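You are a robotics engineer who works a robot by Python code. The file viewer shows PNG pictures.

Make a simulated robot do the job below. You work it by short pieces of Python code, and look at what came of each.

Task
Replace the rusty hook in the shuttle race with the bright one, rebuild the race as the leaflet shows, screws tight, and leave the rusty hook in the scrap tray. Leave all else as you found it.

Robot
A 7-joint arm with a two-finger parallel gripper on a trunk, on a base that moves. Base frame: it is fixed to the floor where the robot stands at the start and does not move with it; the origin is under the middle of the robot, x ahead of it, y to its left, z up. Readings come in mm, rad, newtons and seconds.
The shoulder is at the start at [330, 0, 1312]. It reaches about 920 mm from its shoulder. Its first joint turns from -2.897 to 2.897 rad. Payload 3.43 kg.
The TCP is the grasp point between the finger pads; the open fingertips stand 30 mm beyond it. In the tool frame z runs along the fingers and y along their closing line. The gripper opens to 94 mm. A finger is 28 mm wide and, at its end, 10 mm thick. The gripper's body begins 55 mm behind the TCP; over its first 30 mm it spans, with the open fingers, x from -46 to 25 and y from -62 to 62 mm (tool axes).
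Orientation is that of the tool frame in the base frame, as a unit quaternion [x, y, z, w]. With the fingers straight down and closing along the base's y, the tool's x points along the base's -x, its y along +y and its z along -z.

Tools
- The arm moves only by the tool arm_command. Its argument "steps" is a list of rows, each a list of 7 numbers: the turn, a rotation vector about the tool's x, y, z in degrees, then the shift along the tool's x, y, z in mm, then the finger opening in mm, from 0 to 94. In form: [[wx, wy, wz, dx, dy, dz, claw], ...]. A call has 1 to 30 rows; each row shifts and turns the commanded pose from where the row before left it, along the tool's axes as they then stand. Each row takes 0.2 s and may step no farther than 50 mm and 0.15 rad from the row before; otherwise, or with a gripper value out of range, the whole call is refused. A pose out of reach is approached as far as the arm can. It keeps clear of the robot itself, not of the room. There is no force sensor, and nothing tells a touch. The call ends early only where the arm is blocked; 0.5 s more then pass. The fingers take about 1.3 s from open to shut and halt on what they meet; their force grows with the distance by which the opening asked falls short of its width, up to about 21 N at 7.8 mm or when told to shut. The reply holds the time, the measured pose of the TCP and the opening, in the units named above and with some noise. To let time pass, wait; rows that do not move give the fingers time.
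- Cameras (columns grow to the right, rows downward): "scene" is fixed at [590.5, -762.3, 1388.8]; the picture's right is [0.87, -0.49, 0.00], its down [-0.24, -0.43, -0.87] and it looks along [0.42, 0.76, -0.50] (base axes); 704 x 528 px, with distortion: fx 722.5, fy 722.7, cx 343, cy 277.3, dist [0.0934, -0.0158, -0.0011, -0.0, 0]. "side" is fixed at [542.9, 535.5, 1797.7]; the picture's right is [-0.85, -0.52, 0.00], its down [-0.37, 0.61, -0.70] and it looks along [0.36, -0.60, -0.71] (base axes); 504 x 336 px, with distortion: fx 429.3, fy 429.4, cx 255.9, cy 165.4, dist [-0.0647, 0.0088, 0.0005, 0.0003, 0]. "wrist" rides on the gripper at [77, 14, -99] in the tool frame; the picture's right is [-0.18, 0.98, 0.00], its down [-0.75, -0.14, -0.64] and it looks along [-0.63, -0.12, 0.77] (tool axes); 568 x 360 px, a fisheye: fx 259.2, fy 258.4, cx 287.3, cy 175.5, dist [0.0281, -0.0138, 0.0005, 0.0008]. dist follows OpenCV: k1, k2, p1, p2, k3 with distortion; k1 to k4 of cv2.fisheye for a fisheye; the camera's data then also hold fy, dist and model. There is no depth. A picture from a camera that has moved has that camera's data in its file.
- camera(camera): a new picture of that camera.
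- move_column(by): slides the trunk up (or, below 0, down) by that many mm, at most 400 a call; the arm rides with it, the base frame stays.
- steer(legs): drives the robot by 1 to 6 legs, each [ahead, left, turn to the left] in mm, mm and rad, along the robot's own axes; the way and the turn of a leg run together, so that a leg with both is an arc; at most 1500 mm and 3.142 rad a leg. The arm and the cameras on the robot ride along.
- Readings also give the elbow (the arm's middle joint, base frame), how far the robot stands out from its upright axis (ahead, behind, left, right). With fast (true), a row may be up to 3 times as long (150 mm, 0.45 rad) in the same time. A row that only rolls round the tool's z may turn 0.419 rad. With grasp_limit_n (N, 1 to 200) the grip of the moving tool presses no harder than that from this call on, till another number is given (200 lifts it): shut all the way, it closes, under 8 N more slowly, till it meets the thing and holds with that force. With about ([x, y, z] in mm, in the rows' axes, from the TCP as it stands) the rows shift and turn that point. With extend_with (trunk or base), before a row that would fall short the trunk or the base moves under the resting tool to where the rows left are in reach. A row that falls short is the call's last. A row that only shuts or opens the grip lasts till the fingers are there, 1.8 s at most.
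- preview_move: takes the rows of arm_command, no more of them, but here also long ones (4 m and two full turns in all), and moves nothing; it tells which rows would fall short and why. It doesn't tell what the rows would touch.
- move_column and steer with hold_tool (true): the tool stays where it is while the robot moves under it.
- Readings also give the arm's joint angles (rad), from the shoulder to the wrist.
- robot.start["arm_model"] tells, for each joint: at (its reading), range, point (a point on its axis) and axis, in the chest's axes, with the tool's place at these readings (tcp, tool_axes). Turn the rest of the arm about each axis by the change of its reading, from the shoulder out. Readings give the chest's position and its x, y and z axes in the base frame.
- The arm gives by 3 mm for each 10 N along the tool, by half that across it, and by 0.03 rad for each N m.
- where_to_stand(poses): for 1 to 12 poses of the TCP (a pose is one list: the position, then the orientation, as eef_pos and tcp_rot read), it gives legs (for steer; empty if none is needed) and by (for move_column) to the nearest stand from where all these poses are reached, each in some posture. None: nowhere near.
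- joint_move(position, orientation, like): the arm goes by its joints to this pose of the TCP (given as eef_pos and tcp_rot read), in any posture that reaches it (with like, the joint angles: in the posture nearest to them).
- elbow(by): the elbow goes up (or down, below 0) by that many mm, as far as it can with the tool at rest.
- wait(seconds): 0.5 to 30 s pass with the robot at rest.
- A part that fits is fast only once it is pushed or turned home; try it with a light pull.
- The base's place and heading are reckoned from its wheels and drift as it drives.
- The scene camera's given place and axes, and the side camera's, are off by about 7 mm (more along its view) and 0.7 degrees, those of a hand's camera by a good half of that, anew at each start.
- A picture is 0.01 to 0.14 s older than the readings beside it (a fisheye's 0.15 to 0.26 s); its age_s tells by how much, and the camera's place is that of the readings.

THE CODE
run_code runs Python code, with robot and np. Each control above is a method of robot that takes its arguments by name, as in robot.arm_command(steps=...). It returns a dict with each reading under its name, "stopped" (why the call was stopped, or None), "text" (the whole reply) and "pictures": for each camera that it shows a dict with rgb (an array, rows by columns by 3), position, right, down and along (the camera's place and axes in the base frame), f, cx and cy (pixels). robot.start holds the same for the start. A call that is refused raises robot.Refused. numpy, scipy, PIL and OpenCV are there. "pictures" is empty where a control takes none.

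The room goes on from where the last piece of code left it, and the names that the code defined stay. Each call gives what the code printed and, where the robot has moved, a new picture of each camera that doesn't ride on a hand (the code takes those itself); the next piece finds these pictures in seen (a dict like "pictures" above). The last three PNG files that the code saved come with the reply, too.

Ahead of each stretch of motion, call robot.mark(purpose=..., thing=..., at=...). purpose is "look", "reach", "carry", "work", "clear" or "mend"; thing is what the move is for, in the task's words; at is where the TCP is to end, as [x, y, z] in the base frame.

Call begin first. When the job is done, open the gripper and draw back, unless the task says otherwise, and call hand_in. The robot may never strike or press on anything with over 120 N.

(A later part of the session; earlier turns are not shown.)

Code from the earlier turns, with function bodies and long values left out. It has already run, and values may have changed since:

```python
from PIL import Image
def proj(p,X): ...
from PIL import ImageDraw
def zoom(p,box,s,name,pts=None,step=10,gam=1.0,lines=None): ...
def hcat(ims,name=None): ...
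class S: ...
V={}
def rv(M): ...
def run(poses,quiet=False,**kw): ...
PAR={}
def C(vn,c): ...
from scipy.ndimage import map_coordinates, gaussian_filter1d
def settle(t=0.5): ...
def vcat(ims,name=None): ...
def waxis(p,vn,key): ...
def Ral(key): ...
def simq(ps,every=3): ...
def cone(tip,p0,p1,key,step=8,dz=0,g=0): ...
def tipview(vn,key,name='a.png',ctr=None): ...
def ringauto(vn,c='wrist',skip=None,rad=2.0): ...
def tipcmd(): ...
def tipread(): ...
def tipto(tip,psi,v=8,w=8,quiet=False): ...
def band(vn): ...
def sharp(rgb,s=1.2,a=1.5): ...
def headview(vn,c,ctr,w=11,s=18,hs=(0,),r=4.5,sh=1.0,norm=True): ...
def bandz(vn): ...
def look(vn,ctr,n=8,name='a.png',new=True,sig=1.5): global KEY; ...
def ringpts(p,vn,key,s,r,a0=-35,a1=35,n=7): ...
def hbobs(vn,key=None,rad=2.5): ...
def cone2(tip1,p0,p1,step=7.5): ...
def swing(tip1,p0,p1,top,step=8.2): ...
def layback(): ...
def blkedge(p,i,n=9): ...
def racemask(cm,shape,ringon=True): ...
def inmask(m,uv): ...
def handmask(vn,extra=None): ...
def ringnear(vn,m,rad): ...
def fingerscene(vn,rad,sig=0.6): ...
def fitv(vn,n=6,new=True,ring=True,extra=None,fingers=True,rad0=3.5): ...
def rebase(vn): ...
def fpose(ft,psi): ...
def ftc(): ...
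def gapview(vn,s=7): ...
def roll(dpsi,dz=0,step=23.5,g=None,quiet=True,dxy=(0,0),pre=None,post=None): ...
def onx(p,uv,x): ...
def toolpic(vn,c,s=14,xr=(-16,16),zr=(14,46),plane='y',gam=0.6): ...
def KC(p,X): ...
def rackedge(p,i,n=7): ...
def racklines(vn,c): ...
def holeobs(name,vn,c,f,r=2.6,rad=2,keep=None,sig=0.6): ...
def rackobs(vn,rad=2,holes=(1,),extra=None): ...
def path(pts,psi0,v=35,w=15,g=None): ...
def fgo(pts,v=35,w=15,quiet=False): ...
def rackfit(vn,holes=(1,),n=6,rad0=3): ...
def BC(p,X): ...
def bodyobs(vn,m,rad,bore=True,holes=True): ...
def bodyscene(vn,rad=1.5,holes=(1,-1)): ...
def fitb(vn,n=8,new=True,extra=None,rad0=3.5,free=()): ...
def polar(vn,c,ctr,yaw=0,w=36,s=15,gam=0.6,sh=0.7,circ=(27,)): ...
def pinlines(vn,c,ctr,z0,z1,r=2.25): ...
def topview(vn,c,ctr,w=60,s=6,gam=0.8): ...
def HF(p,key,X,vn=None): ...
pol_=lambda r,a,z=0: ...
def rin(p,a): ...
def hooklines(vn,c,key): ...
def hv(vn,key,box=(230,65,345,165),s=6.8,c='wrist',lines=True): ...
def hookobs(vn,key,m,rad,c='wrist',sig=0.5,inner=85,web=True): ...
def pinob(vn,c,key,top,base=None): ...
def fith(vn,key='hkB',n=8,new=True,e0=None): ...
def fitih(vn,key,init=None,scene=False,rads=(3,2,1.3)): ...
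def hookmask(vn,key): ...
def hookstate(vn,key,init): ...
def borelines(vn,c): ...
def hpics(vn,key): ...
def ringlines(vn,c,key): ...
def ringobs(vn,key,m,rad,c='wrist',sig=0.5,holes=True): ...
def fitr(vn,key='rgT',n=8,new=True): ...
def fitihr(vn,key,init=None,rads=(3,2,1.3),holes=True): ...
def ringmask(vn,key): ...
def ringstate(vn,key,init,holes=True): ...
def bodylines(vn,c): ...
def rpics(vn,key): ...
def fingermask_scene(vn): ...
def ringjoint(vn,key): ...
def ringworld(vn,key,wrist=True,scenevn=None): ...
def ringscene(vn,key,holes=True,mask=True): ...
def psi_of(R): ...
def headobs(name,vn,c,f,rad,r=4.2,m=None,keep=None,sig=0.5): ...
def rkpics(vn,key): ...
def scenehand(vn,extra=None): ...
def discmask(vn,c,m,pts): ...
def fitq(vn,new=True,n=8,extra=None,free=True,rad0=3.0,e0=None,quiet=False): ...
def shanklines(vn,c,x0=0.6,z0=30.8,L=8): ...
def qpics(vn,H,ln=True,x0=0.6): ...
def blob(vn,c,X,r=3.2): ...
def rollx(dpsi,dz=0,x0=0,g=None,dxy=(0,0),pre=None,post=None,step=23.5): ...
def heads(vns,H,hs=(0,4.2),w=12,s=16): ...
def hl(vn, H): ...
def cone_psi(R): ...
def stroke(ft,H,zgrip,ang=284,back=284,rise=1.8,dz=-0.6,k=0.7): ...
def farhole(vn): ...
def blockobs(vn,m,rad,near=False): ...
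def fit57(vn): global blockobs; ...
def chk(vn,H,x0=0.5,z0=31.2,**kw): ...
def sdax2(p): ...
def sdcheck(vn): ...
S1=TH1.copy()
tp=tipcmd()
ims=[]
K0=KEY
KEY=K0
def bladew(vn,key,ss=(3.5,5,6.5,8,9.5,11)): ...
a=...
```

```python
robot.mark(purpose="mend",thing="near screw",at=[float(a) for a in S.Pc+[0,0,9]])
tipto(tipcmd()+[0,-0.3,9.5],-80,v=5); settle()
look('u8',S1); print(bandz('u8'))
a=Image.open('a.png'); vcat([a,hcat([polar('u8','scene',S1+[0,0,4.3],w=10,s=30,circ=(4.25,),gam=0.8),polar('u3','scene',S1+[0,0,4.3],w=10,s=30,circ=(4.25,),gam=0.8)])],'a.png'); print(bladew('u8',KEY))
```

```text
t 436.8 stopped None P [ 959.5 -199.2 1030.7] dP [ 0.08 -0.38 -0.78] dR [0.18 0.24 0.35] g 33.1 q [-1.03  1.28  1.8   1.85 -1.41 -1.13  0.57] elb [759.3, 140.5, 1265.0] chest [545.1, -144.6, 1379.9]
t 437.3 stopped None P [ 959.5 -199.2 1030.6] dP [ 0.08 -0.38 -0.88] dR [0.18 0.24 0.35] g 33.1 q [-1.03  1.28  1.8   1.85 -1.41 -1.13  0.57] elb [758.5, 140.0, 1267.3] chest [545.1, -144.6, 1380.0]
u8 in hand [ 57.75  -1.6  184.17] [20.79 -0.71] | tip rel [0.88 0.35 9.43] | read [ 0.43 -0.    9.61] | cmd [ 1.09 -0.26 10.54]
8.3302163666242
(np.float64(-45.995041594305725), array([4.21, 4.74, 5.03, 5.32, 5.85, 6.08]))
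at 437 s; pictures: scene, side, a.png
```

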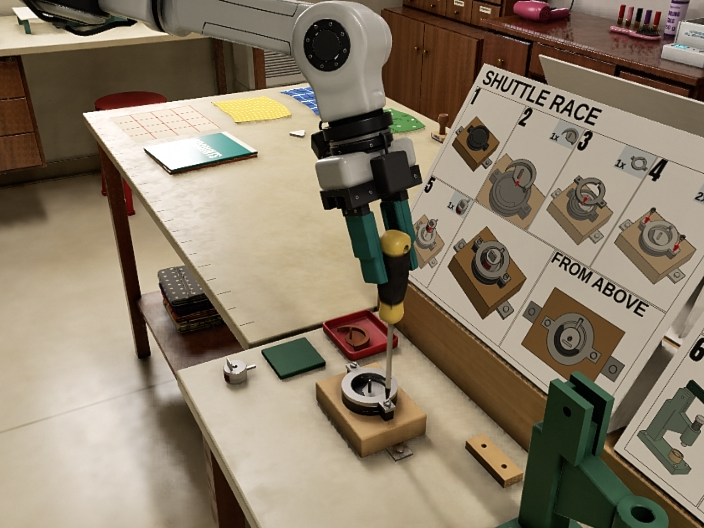

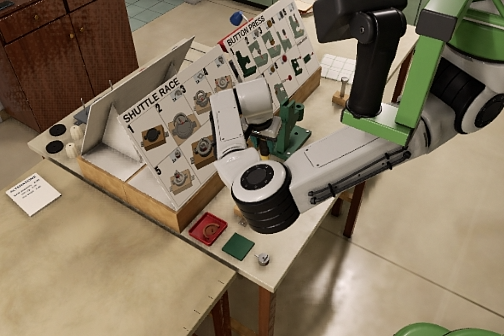

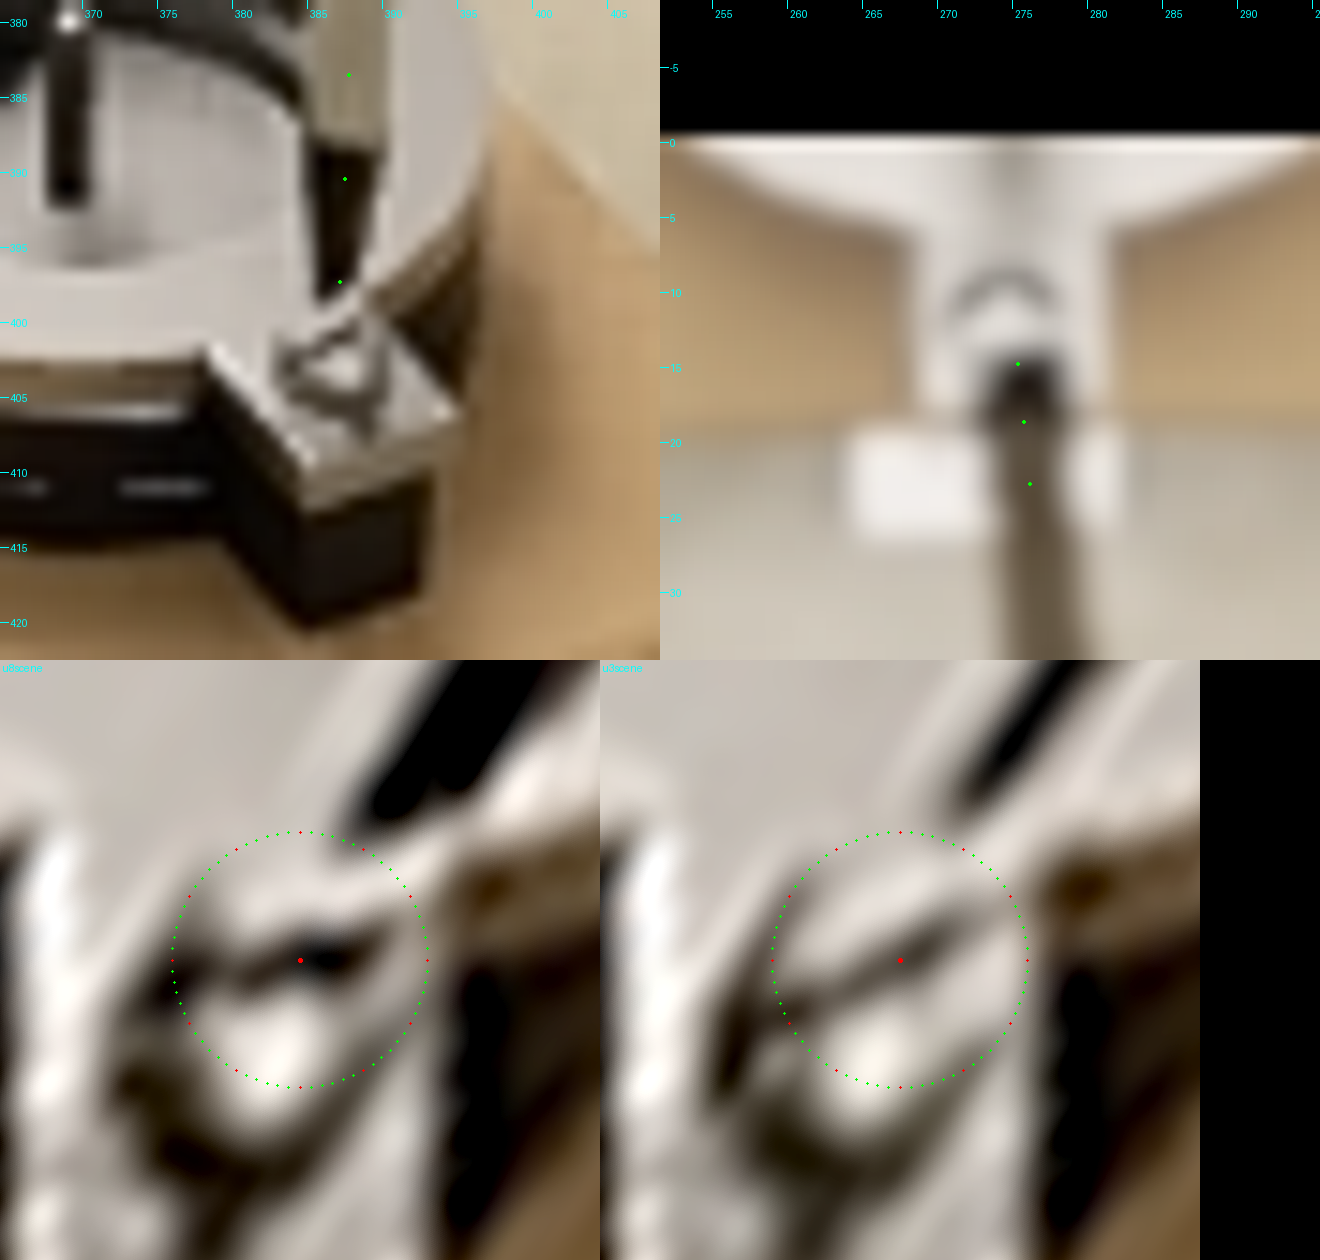

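```python
tipto(tipcmd()+[-0.6,-0.4,-3.0],-92,v=3,w=5); settle()
look('u9',S1); print(bandz('u9'))
a=Image.open('a.png'); vcat([a,hcat([polar('u9','scene',S1+[0,0,4.3],w=10,s=30,circ=(4.25,),gam=0.8),polar('u9','wrist',S1+[0,0,4.3],w=10,s=30,circ=(4.25,),gam=0.8)])],'a.png'); print(bladew('u9',KEY))
```

```text
t 438.5 stopped None P [ 963.2 -199.  1027.7] dP [ 2.06 -0.07 -0.79] dR [-0.07 -0.06  0.36] g 33.1 q [-1.01  1.27  1.8   1.78 -1.49 -1.15  0.84] elb [762.0, 131.3, 1266.9] chest [546.2, -144.2, 1382.0]
t 439.0 stopped None P [ 963.2 -198.9 1027.7] dP [ 2.06  0.03 -0.79] dR [-0.07 -0.06  0.36] g 33.1 q [-1.01  1.27  1.8   1.78 -1.49 -1.15  0.84] elb [762.0, 131.3, 1266.9] chest [546.1, -144.2, 1382.0]
u9 in hand [ 57.99  -1.58 184.05] [20.88 -0.65] | tip rel [ 2.18 -0.32  6.79] | read [ 2.86 -0.61  6.8 ] | cmd [ 0.52 -0.4   7.57]
5.391285890653421
(np.float64(-57.84383354234479), array([5.22, 5.22, 5.92, 6.27, 6.45, 6.45]))
at 439 s; pictures: scene, side, a.png
```

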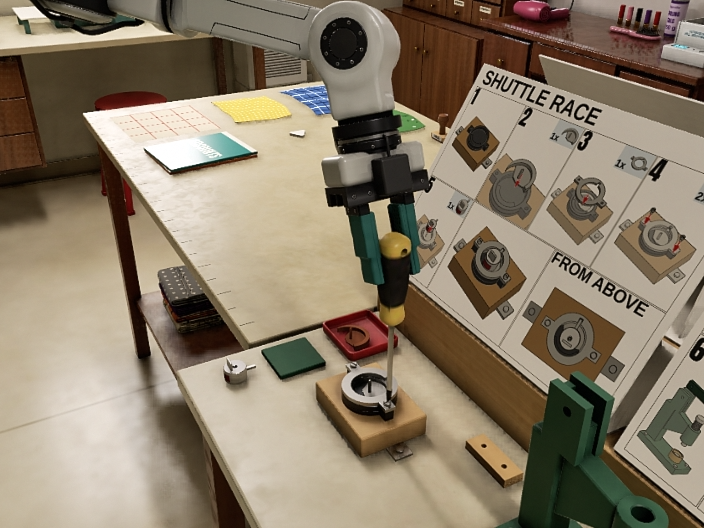

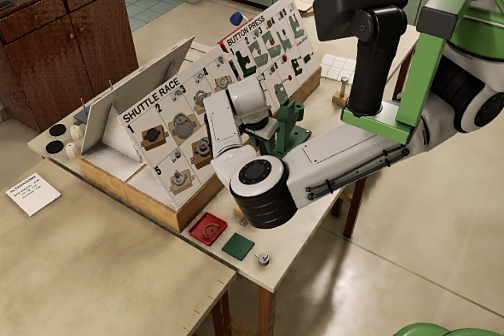

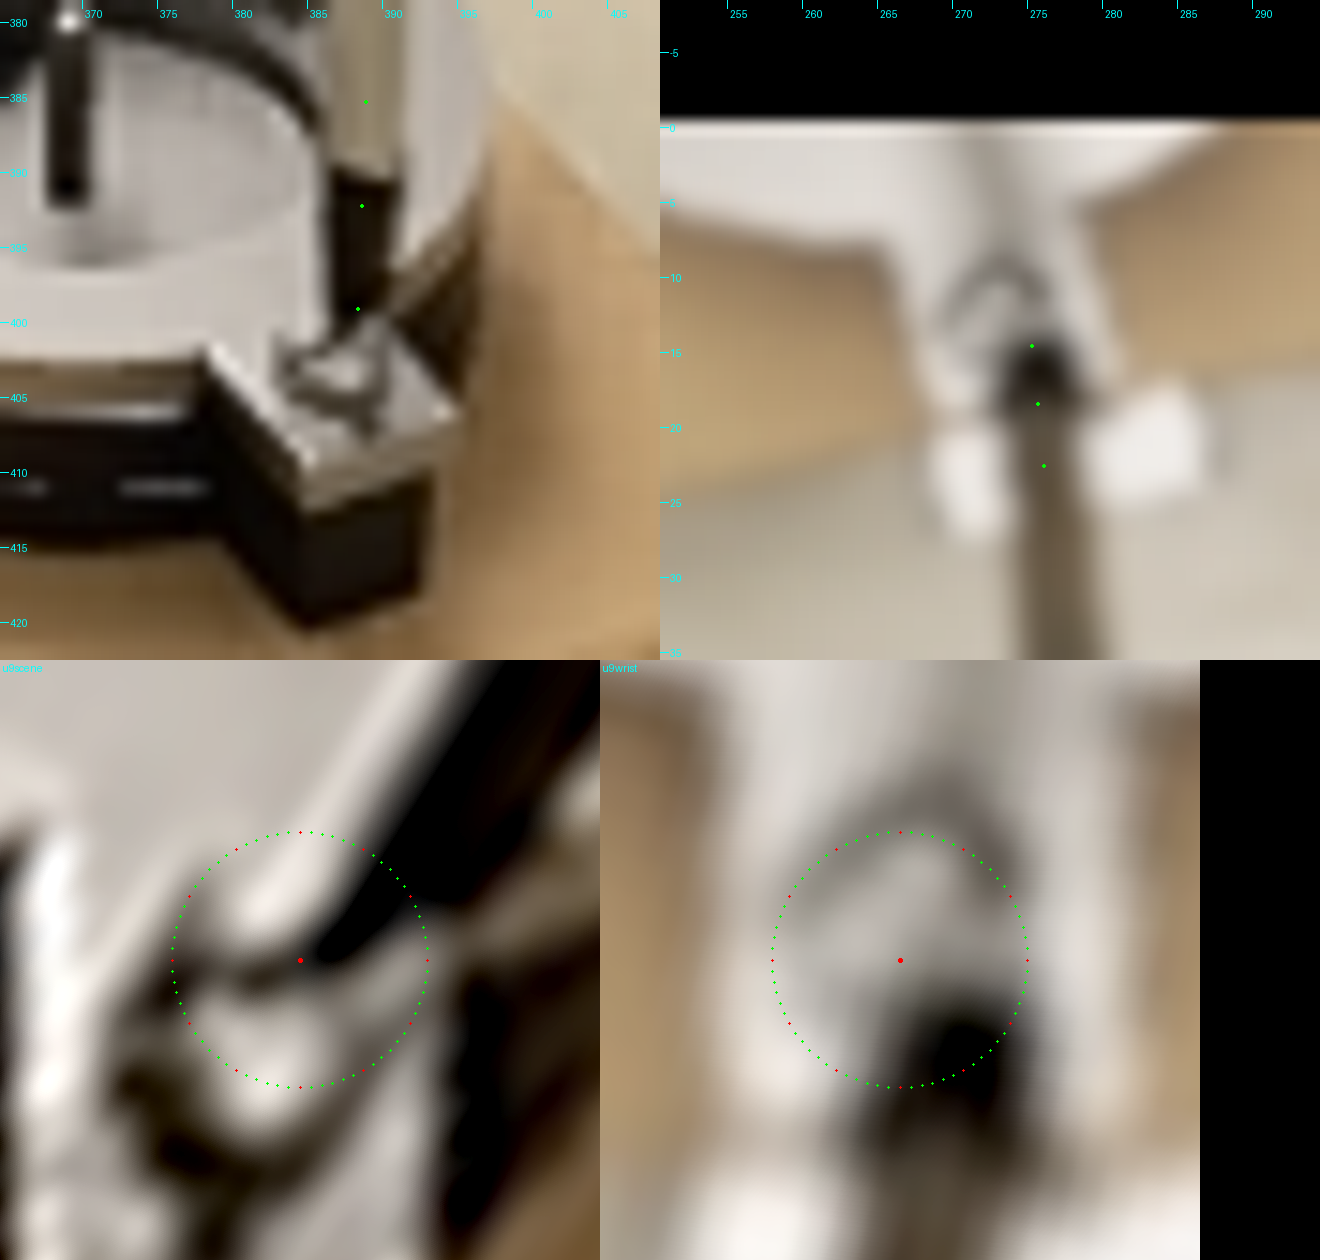

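```python
tipto(tipcmd()+[-1.9,0.1,-0.5],-92,v=3,w=5); settle()
def lk(vn,H):
    look(vn,H); print('bandz',bandz(vn))
    a=Image.open('a.png'); vcat([a,hcat([polar(vn,'scene',H+[0,0,4.3],w=10,s=30,circ=(4.25,),gam=0.8),polar(vn,'wrist',H+[0,0,4.3],w=10,s=30,circ=(4.25,),gam=0.8)])],'a.png')
lk('u10',S1)
```

```text
t 439.7 stopped None P [ 960.7 -199.8 1025.2] dP [ 1.26 -1.28 -2.77] dR [ 0.02 -0.12  0.37] g 33.1 q [-1.01  1.27  1.81  1.79 -1.49 -1.15  0.83] elb [762.7, 137.5, 1267.0] chest [546.1, -144.2, 1382.0]
t 440.2 stopped None P [ 960.7 -200.  1025.2] dP [ 1.26 -1.48 -2.77] dR [ 0.02 -0.12  0.37] g 33.1 q [-1.01  1.27  1.81  1.79 -1.49 -1.15  0.83] elb [763.6, 131.5, 1266.9] chest [546.1, -144.2, 1382.0]
u10 in hand [ 58.17  -1.49 183.9 ] [20.96 -0.61] | tip rel [-0.66 -0.76  4.32] | read [ 0.45 -1.49  4.37] | cmd [-1.28 -0.08  7.14]
bandz 4.873956893661216
at 440 s; pictures: scene, side, a.png
```

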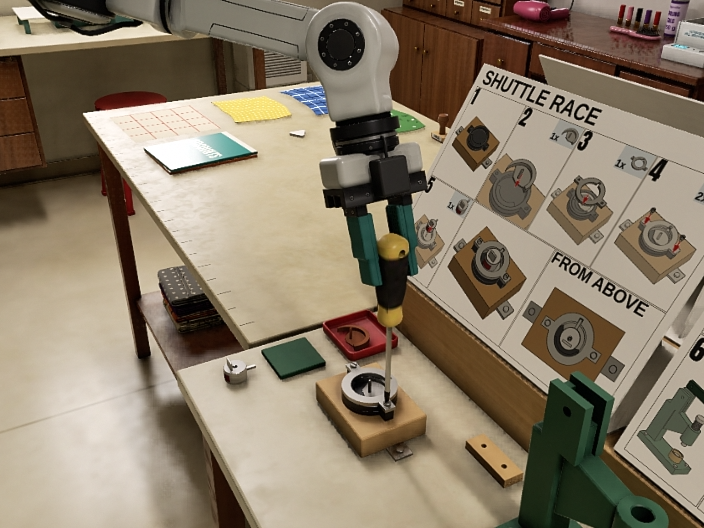

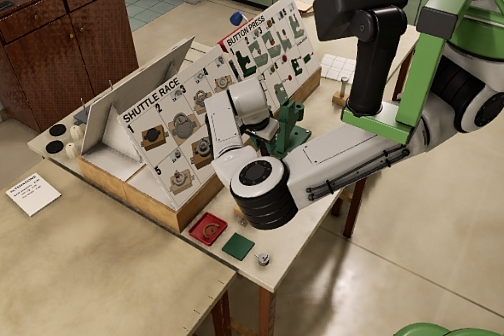

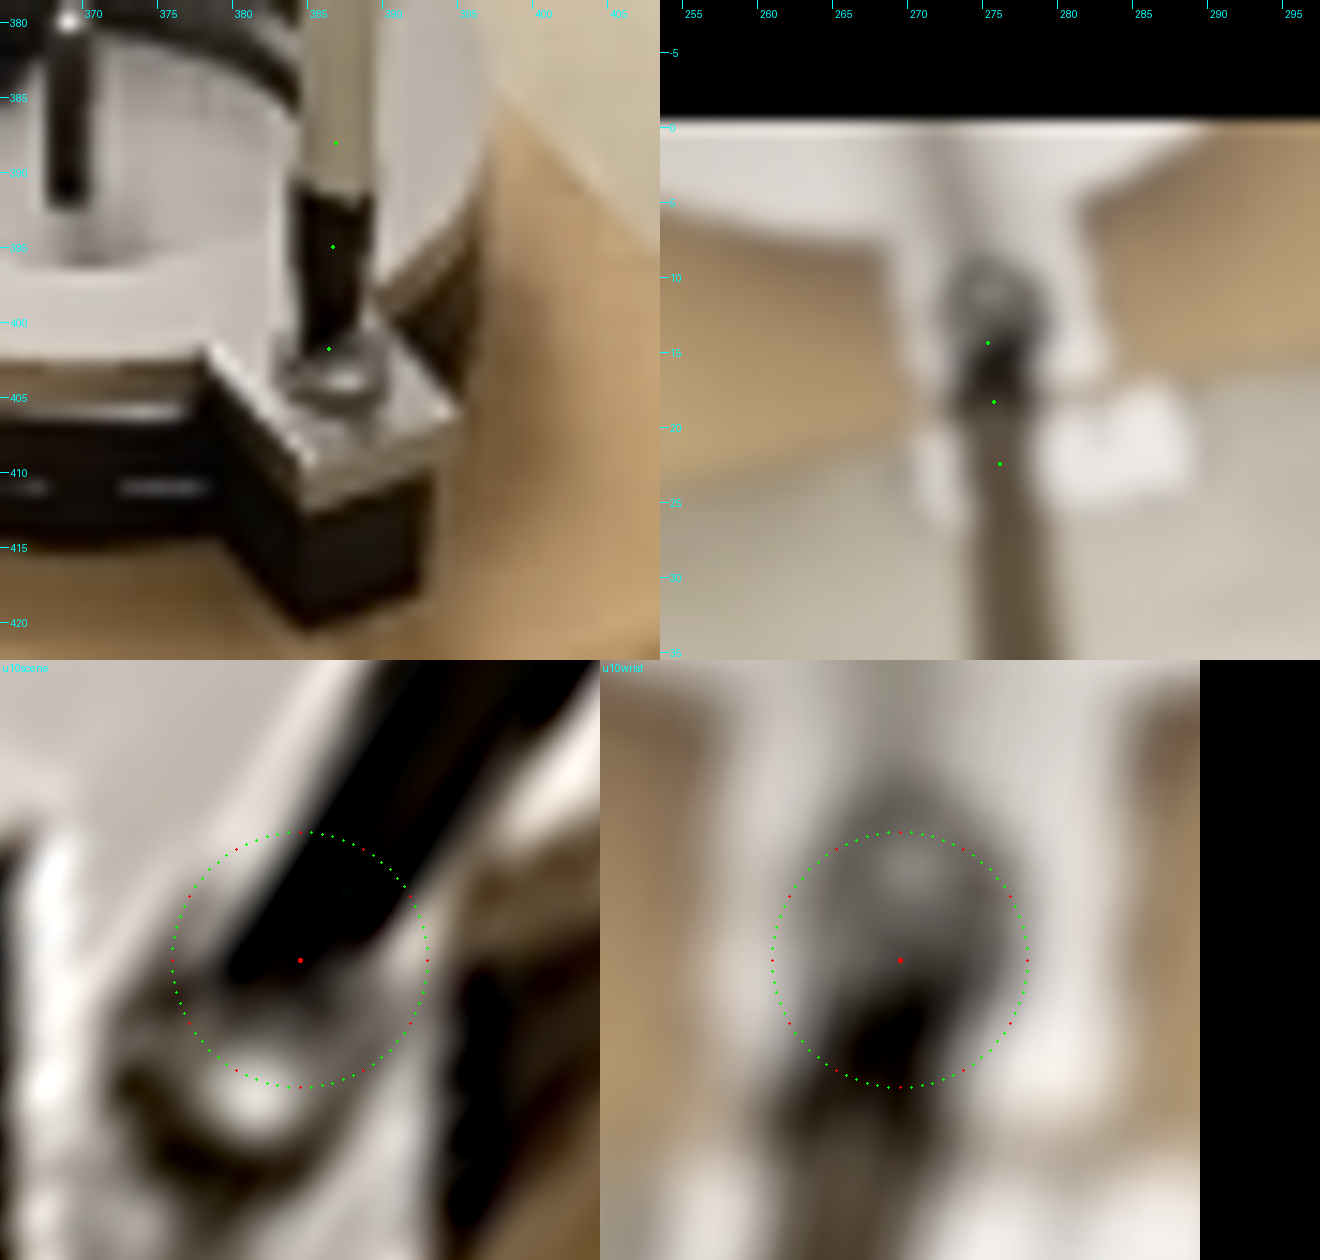

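```python
robot.mark(purpose="work",thing="near screw",at=[float(a) for a in S.Pc+[0,0,-4]])
tipto(tipcmd()+[0.3,0.2,-4.0],-92,v=1.5,w=5); settle()
lk('u11',S1); print([round(band(k),2) for k in ('u7','u10','u11')])
```

```text
t 441.6 stopped None P [ 960.1 -196.3 1025.2] dP [0.2  1.78 1.25] dR [-0.3   0.08  0.34] g 33.1 q [-1.02  1.27  1.81  1.78 -1.49 -1.15  0.85] elb [759.6, 136.0, 1265.2] chest [545.8, -144.2, 1382.2]
t 442.1 stopped None P [ 960.3 -196.4 1025.2] dP [0.4  1.68 1.25] dR [-0.3   0.08  0.34] g 33.1 q [-1.02  1.27  1.81  1.78 -1.49 -1.15  0.85] elb [762.5, 132.4, 1263.3] chest [545.8, -144.2, 1382.1]
u11 in hand [ 58.21  -1.42 183.84] [20.97 -0.58] | tip rel [-0.81  0.19  4.62] | read [-0.71  0.84  4.5 ] | cmd [-0.92  0.18  3.19]
bandz 4.171023874079083
[np.float64(390.81), np.float64(391.58), np.float64(391.55)]
at 442 s; pictures: scene, side, a.png
```

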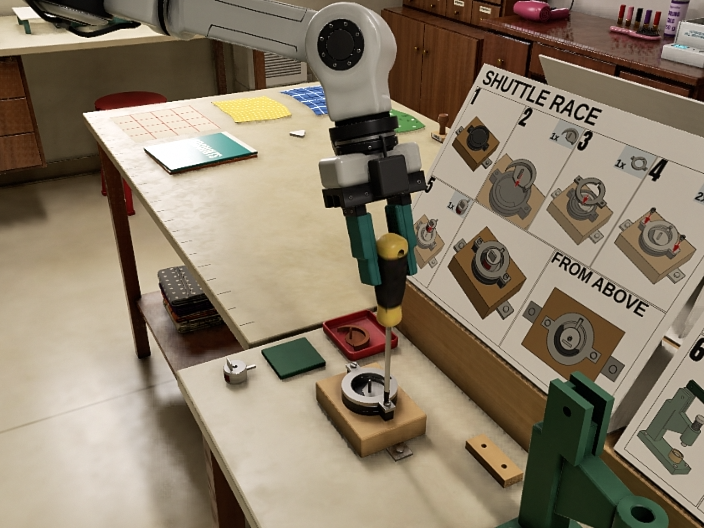

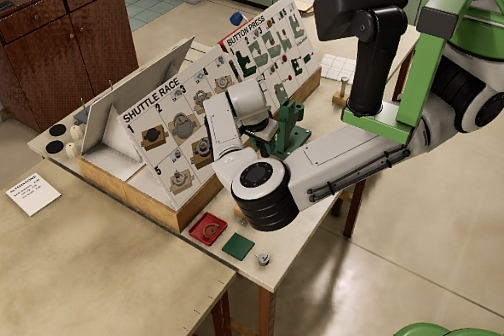

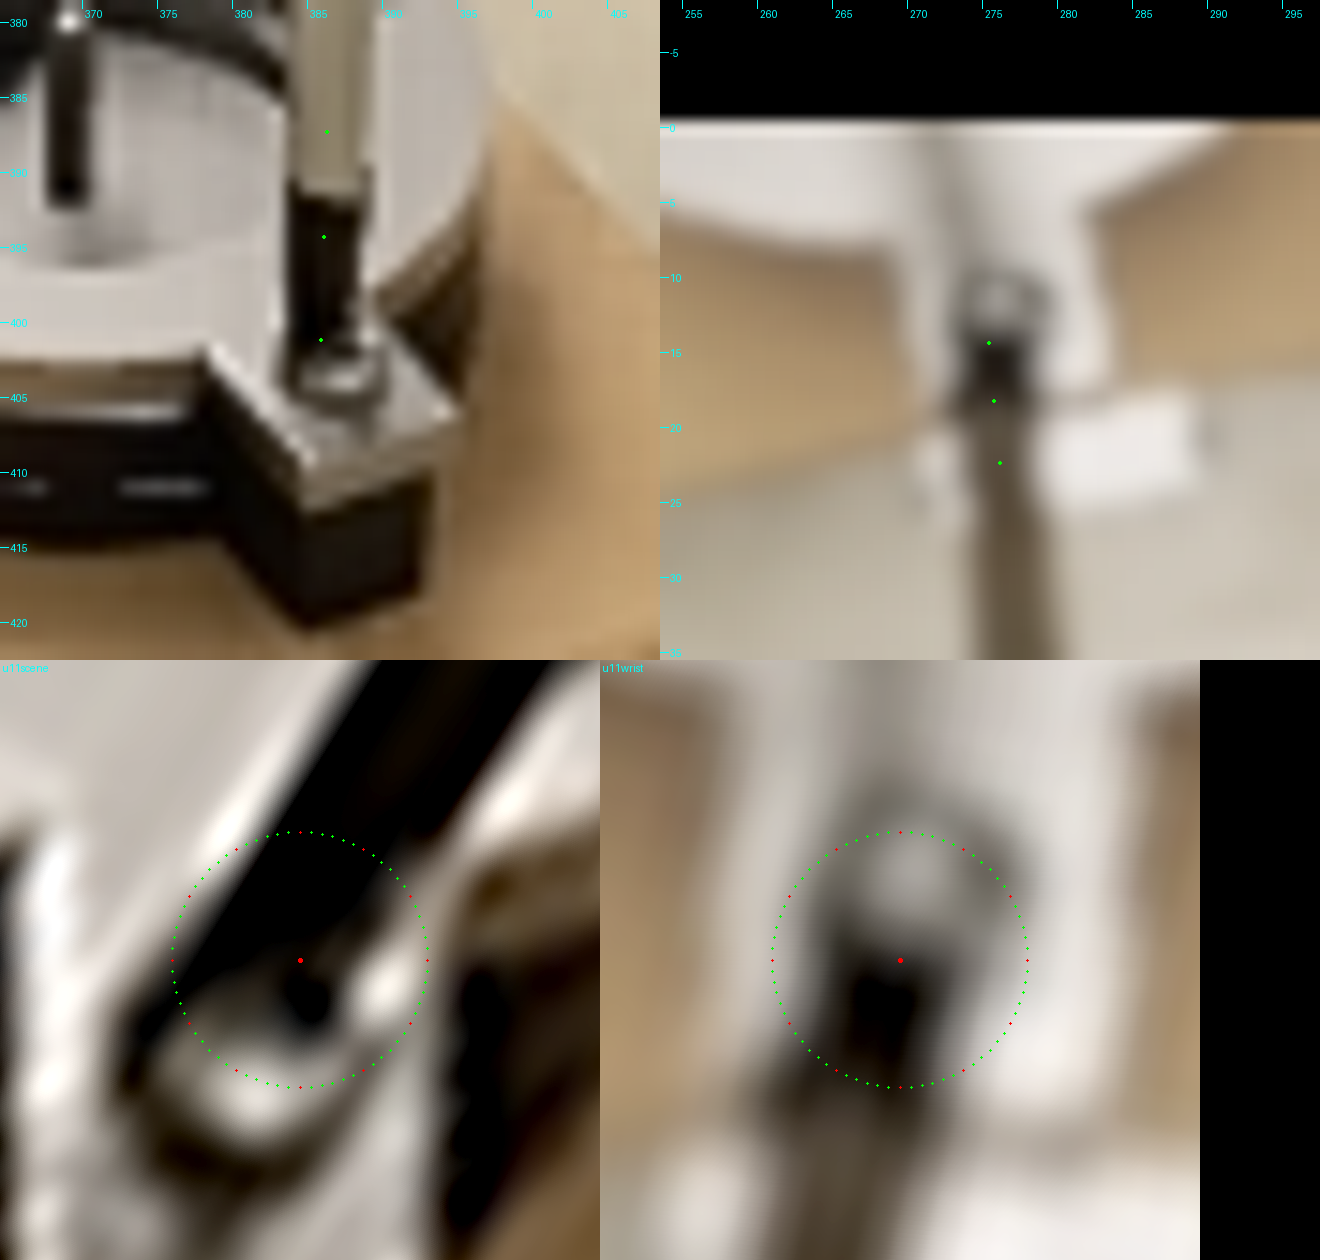

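```python
def hboundary(vn,key,s0):
    """rows of the yellow/black borders and of the handle's lower end in the scene picture, as heights of the tip"""
    cm=C(vn,'scene'); t,d=waxis(PAR,vn,key); img=V[vn]['scene']['rgb'].astype(float); ch=img[...,0]-img[...,2]
    n=cm['position']-t; n-=d*(n@d); n/=np.linalg.norm(n); out=[]
    for s,r,sg in s0:
        ss=np.linspace(s-5,s+5,201); lat=np.cross(d,n)
        pr=np.mean([map_coordinates(ch,proj(cm,t+ss[:,None]*d+r*(n*np.cos(a)+lat*np.sin(a))).T[::-1],order=1) for a in np.linspace(-.5,.5,7)],0)
        g=sg*gaussian_filter1d(pr,12,order=1); w=np.clip(g-g.max()*0.5,0,None); out.append((w@ss)/w.sum())
    return np.array(out)
print(PAR['hb'],PAR['sdr'])
K0=KEY
for vn,key in (('d2','t9'),('d3','t9'),('d4','t9'),('d5','t_d5'),('d6','t_d6'),('d7','t_d7'),('u4','t_u4'),('u5','t_u5'),('u6','t_u6'),('u7','t_u7'),('u8','t_u8'),('u9','t_u9'),('u10','t_u10'),('u11','t_u11')):
    KEY=key; t=waxis(PAR,vn,key)[0]-S1
    hb=hboundary(vn,key,[(PAR['hb'][1],10.5,-1),(PAR['hb'][0],15,1)])
    print(vn,t,'band',round(bandz(vn),2),'handle',(hb-PAR['hb'][::-1]+t[2]))
KEY=K0
hcat([zoom(V[k]['scene'],(370,225,420,335),6,None,gam=0.7) for k in ('u7','u10','u11')],'a.png')
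```

```text
[134.11 110.88] [ 2.71 12.46]
code193:8: RuntimeWarning: invalid value encountered in scalar divide
  g=sg*gaussian_filter1d(pr,12,order=1); w=np.clip(g-g.max()*0.5,0,None); out.append((w@ss)/w.sum())
d2 [-0.52 -0.81  4.76] band 4.66 handle [nan nan]
d3 [-0.12 -0.52  3.25] band 3.05 handle [nan nan]
d4 [ 0.46 -0.12  3.5 ] band 2.45 handle [nan nan]
d5 [1.26 0.29 3.58] band 3.33 handle [nan nan]
d6 [0.3  0.91 3.14] band 3.54 handle [-1.05   nan]
d7 [-0.58 -0.25  3.96] band 4.41 handle [-0.34   nan]
u4 [-0.2   1.1   4.74] band 4.69 handle [nan nan]
u5 [-0.22  0.36  5.2 ] band 5.25 handle [nan nan]
u6 [ 0.11 -0.22  4.54] band 5.14 handle [nan nan]
u7 [0.5  0.35 5.72] band 4.62 handle [nan nan]
u8 [0.88 0.35 9.43] band 8.33 handle [nan nan]
u9 [ 2.18 -0.32  6.79] band 5.39 handle [nan nan]
u10 [-0.66 -0.76  4.32] band 4.87 handle [0.01  nan]
u11 [-0.81  0.19  4.62] band 4.17 handle [nan nan]
at 442 s; pictures: a.png
```

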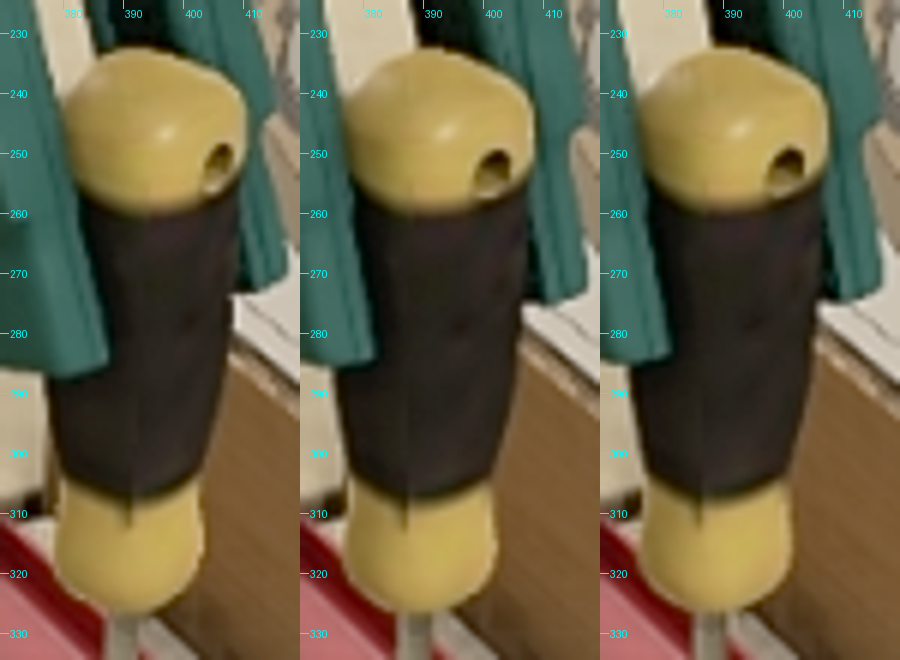

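```python
def hz(vn,key=None):
    key=key or KEY; cm=C(vn,'scene'); t,d=waxis(PAR,vn,key); img=V[vn]['scene']['rgb'].astype(float); ch=img[...,0]-img[...,2]; out=[]
    for s,w,sg,offs in ((122,10,-1,(-3,-1.5,1.5,3)),(98,8,1,(-1,0,1))):
        ss=np.linspace(s-w,s+w,401); uv=proj(cm,t+ss[:,None]*d)
        pr=np.mean([map_coordinates(ch,[uv[:,1],uv[:,0]+o],order=1) for o in offs],0)
        g=sg*gaussian_filter1d(pr,15,order=1); ww=np.clip(g-g.max()*0.5,0,None); out.append((ww@ss)/ww.sum()+t[2]-S1[2])
    return np.array(out)
for vn,key in (('d2','t9'),('d3','t9'),('d4','t9'),('d5','t_d5'),('d6','t_d6'),('d7','t_d7'),('u4','t_u4'),('u5','t_u5'),('u6','t_u6'),('u7','t_u7'),('u8','t_u8'),('u9','t_u9'),('u10','t_u10'),('u11','t_u11')):
    KEY=key; t=waxis(PAR,vn,key)[0]-S1
    print(vn,t,'band',round(bandz(vn),2),'handle',hz(vn))
KEY=K0
```

```text
d2 [-0.52 -0.81  4.76] band 4.66 handle [130.78 108.47]
d3 [-0.12 -0.52  3.25] band 3.05 handle [129.42 107.03]
d4 [ 0.46 -0.12  3.5 ] band 2.45 handle [130.63 107.59]
d5 [1.26 0.29 3.58] band 3.33 handle [130.04 107.19]
d6 [0.3  0.91 3.14] band 3.54 handle [129.8  107.29]
d7 [-0.58 -0.25  3.96] band 4.41 handle [131.53 108.13]
u4 [-0.2   1.1   4.74] band 4.69 handle [131.17 108.25]
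u5 [-0.22  0.36  5.2 ] band 5.25 handle [131.65 108.79]
u6 [ 0.11 -0.22  4.54] band 5.14 handle [131.52 108.44]
u7 [0.5  0.35 5.72] band 4.62 handle [130.33 107.97]
u8 [0.88 0.35 9.43] band 8.33 handle [134.55 112.1 ]
u9 [ 2.18 -0.32  6.79] band 5.39 handle [131.65 109.16]
u10 [-0.66 -0.76  4.32] band 4.87 handle [131.23 108.34]
u11 [-0.81  0.19  4.62] band 4.17 handle [130.49 107.78]
at 442 s; pictures: none, as the robot has not moved
```

```python
vcat([hcat([polar(k,'scene',S1+[0,0,4.3],w=9,s=22,circ=(4.25,),gam=0.5) for k in ('d5','u7','u10','u11')]),hcat([zoom(V[k]['scene'],(378,388,396,408),22,None,gam=0.5,step=0) for k in ('d5','u7','u10','u11')])],'a.png')
```

```text
at 442 s; pictures: a.png
```

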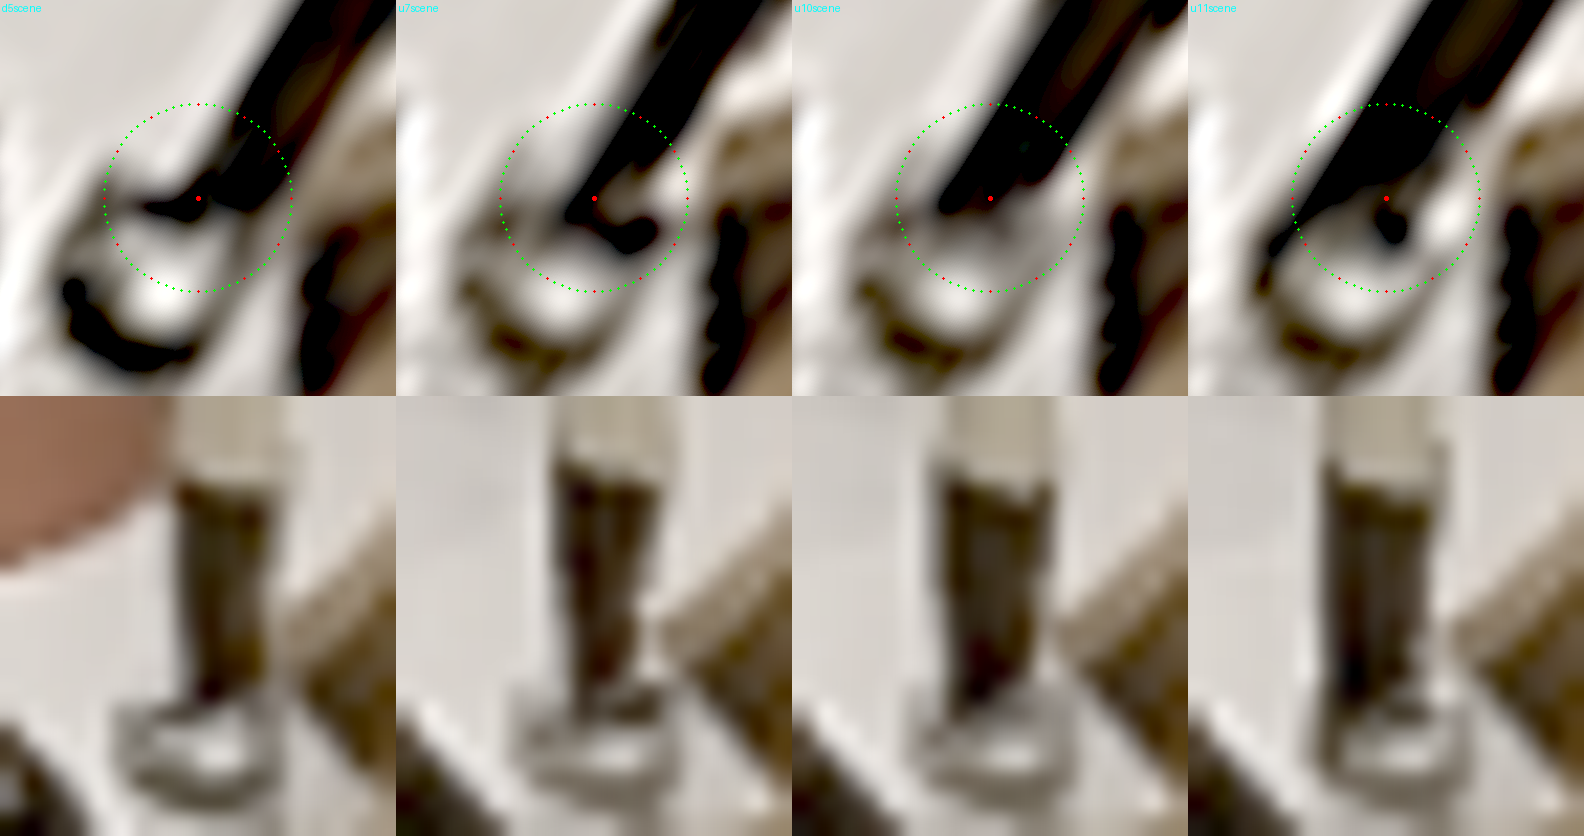

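```python
def roll_hole(vn):
    """column of the handle's hang hole in the hand camera: shows the handle's roll in the fingers"""
    return zoom(V[vn]['wrist'],(250,150,330,210),5,None,gam=0.5)
tp=tipcmd(); ps=cone2(tp+[0.4,-0.1,-2.0],-92,-97,step=2.5)
run(ps,quiet=True); run(cone2(tipcmd(),-97,-162,step=7)); settle()
lk('u12',S1); print(hz('u12'))
hcat([roll_hole(k) for k in ('u11','u12')],'b.png')
```

```text
t 445.5 stopped None P [ 972.7 -205.3 1025. ] dP [1.46 0.23 3.05] dR [-0.03  0.13  0.25] g 33.1 q [-0.74  1.34  1.81  1.48 -1.69 -1.48  2.08] elb [837.7, 67.0, 1283.4] chest [544.4, -142.9, 1381.7]
t 446.0 stopped None P [ 972.6 -205.5 1025. ] dP [1.36 0.03 3.05] dR [0.07 0.14 0.12] g 33.1 q [-0.73  1.34  1.81  1.48 -1.69 -1.48  2.08] elb [837.7, 67.0, 1283.4] chest [544.5, -143.1, 1381.7]
u12 in hand [ 58.6   -1.59 183.94] [21.15 -0.67] | tip rel [-0.32  0.79  4.09] | read [0.64 0.57 4.02] | cmd [-0.26  0.34  0.95]
bandz 3.690930238877968
[130.85 108.12]
at 446 s; pictures: scene, side, a.png, b.png
```

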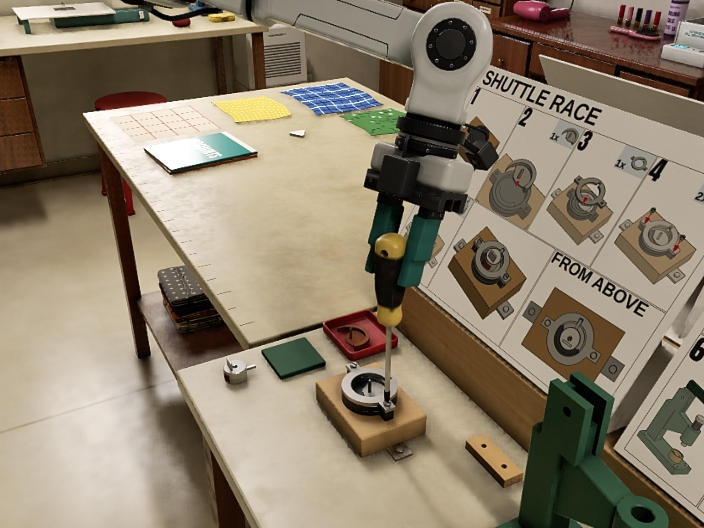

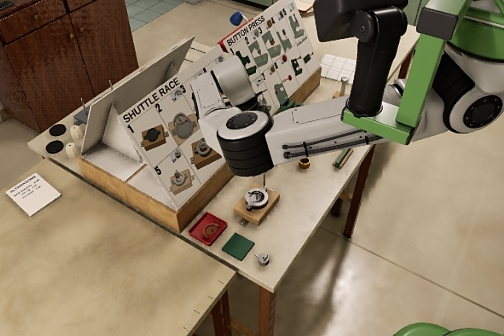

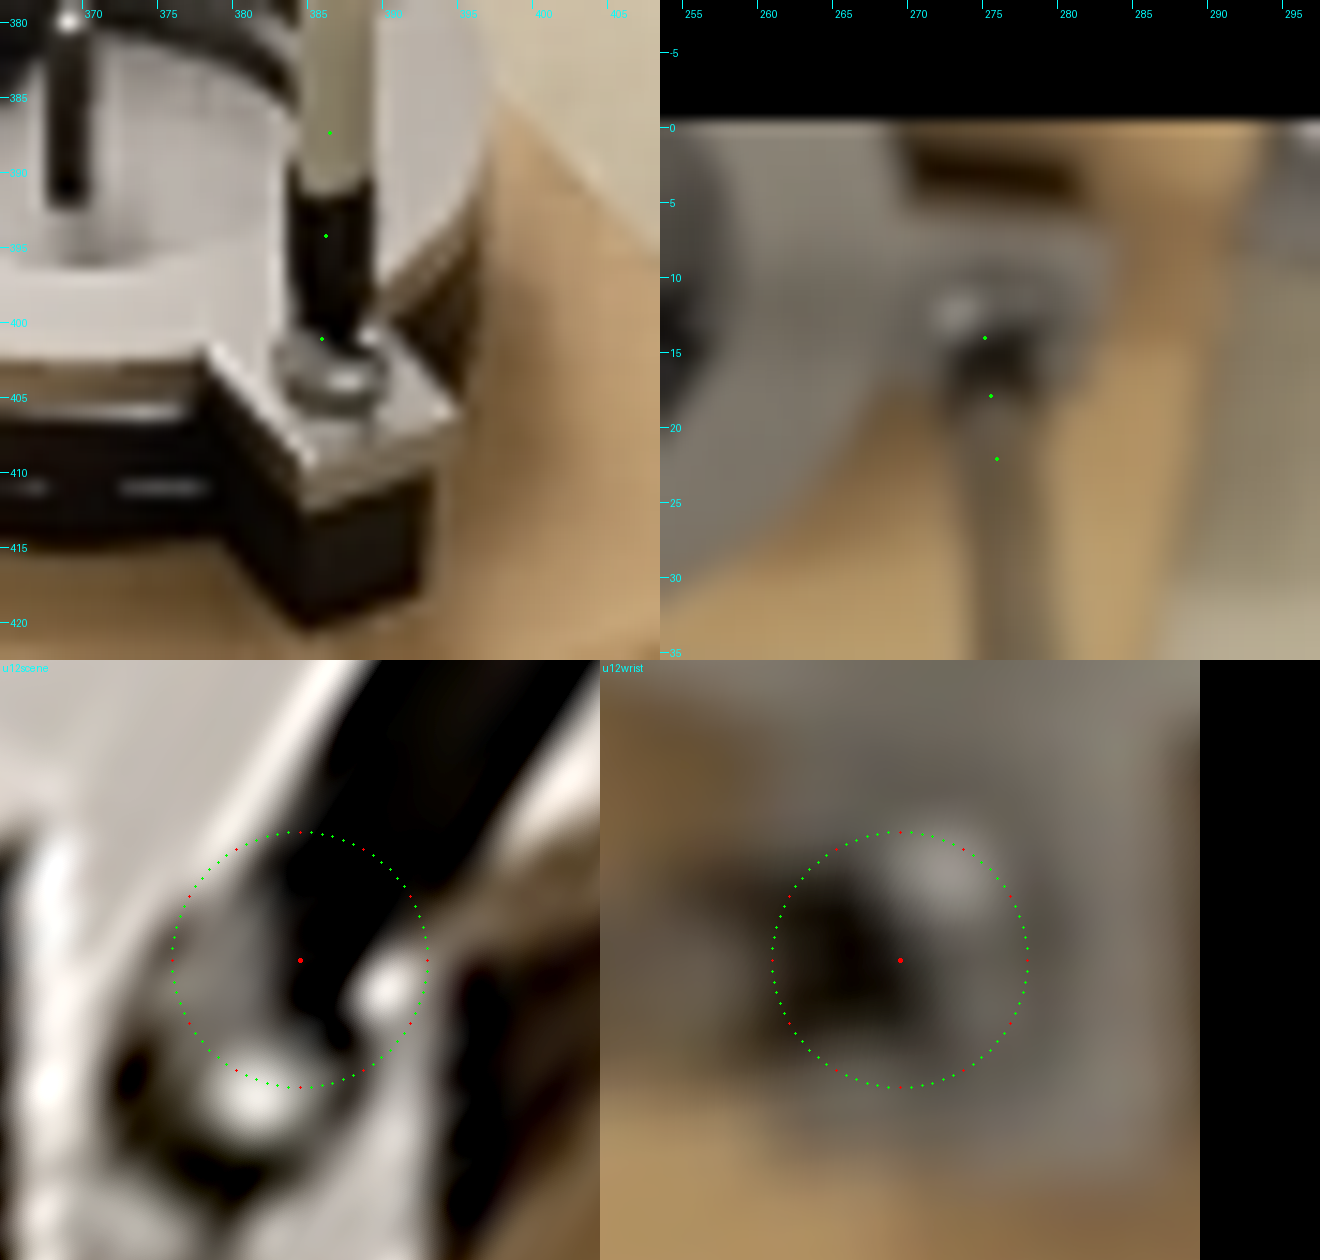

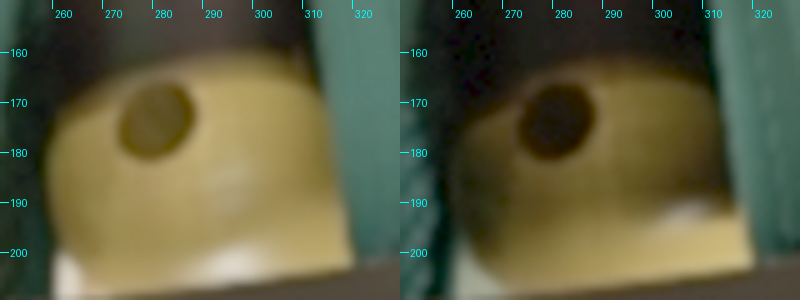

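```python
run(cone2(tipcmd()+[0,-0.3,-0.3],-162,-197,step=6)); settle()
lk('u13',S1); print(hz('u13'))
hcat([roll_hole(k) for k in ('d3','d4','d5','u12','u13')],'b.png')
for k in ('d3','d4','d5'): print(k,np.degrees(rv(V[k]['R']@V[k]['Rc'].T)))
```

```text
t 447.6 stopped None P [ 973.7 -213.  1024.7] dP [ 1.49 -0.6   3.09] dR [0.14 0.05 0.24] g 33.1 q [-0.6   1.38  1.84  1.44 -1.63 -1.59  2.57] elb [865.1, 30.5, 1303.7] chest [544.5, -143.0, 1381.6]
t 448.1 stopped None P [ 973.7 -213.1 1024.7] dP [ 1.49 -0.7   3.09] dR [0.23 0.04 0.11] g 33.1 q [-0.6   1.38  1.84  1.44 -1.63 -1.59  2.57] elb [866.1, 29.5, 1301.2] chest [544.5, -143.1, 1381.6]
u13 in hand [ 59.26  -2.14 184.05] [21.53 -0.99] | tip rel [1.01 1.11 3.55] | read [1.8  0.46 3.41] | cmd [0.45 0.4  0.31]
bandz 4.096494199617723
[131.23 107.9 ]
d3 [0.15 0.45 0.22]
d4 [-0.15  0.39  0.  ]
d5 [-0.22  0.03 -0.12]
at 448 s; pictures: scene, side, a.png, b.png
```

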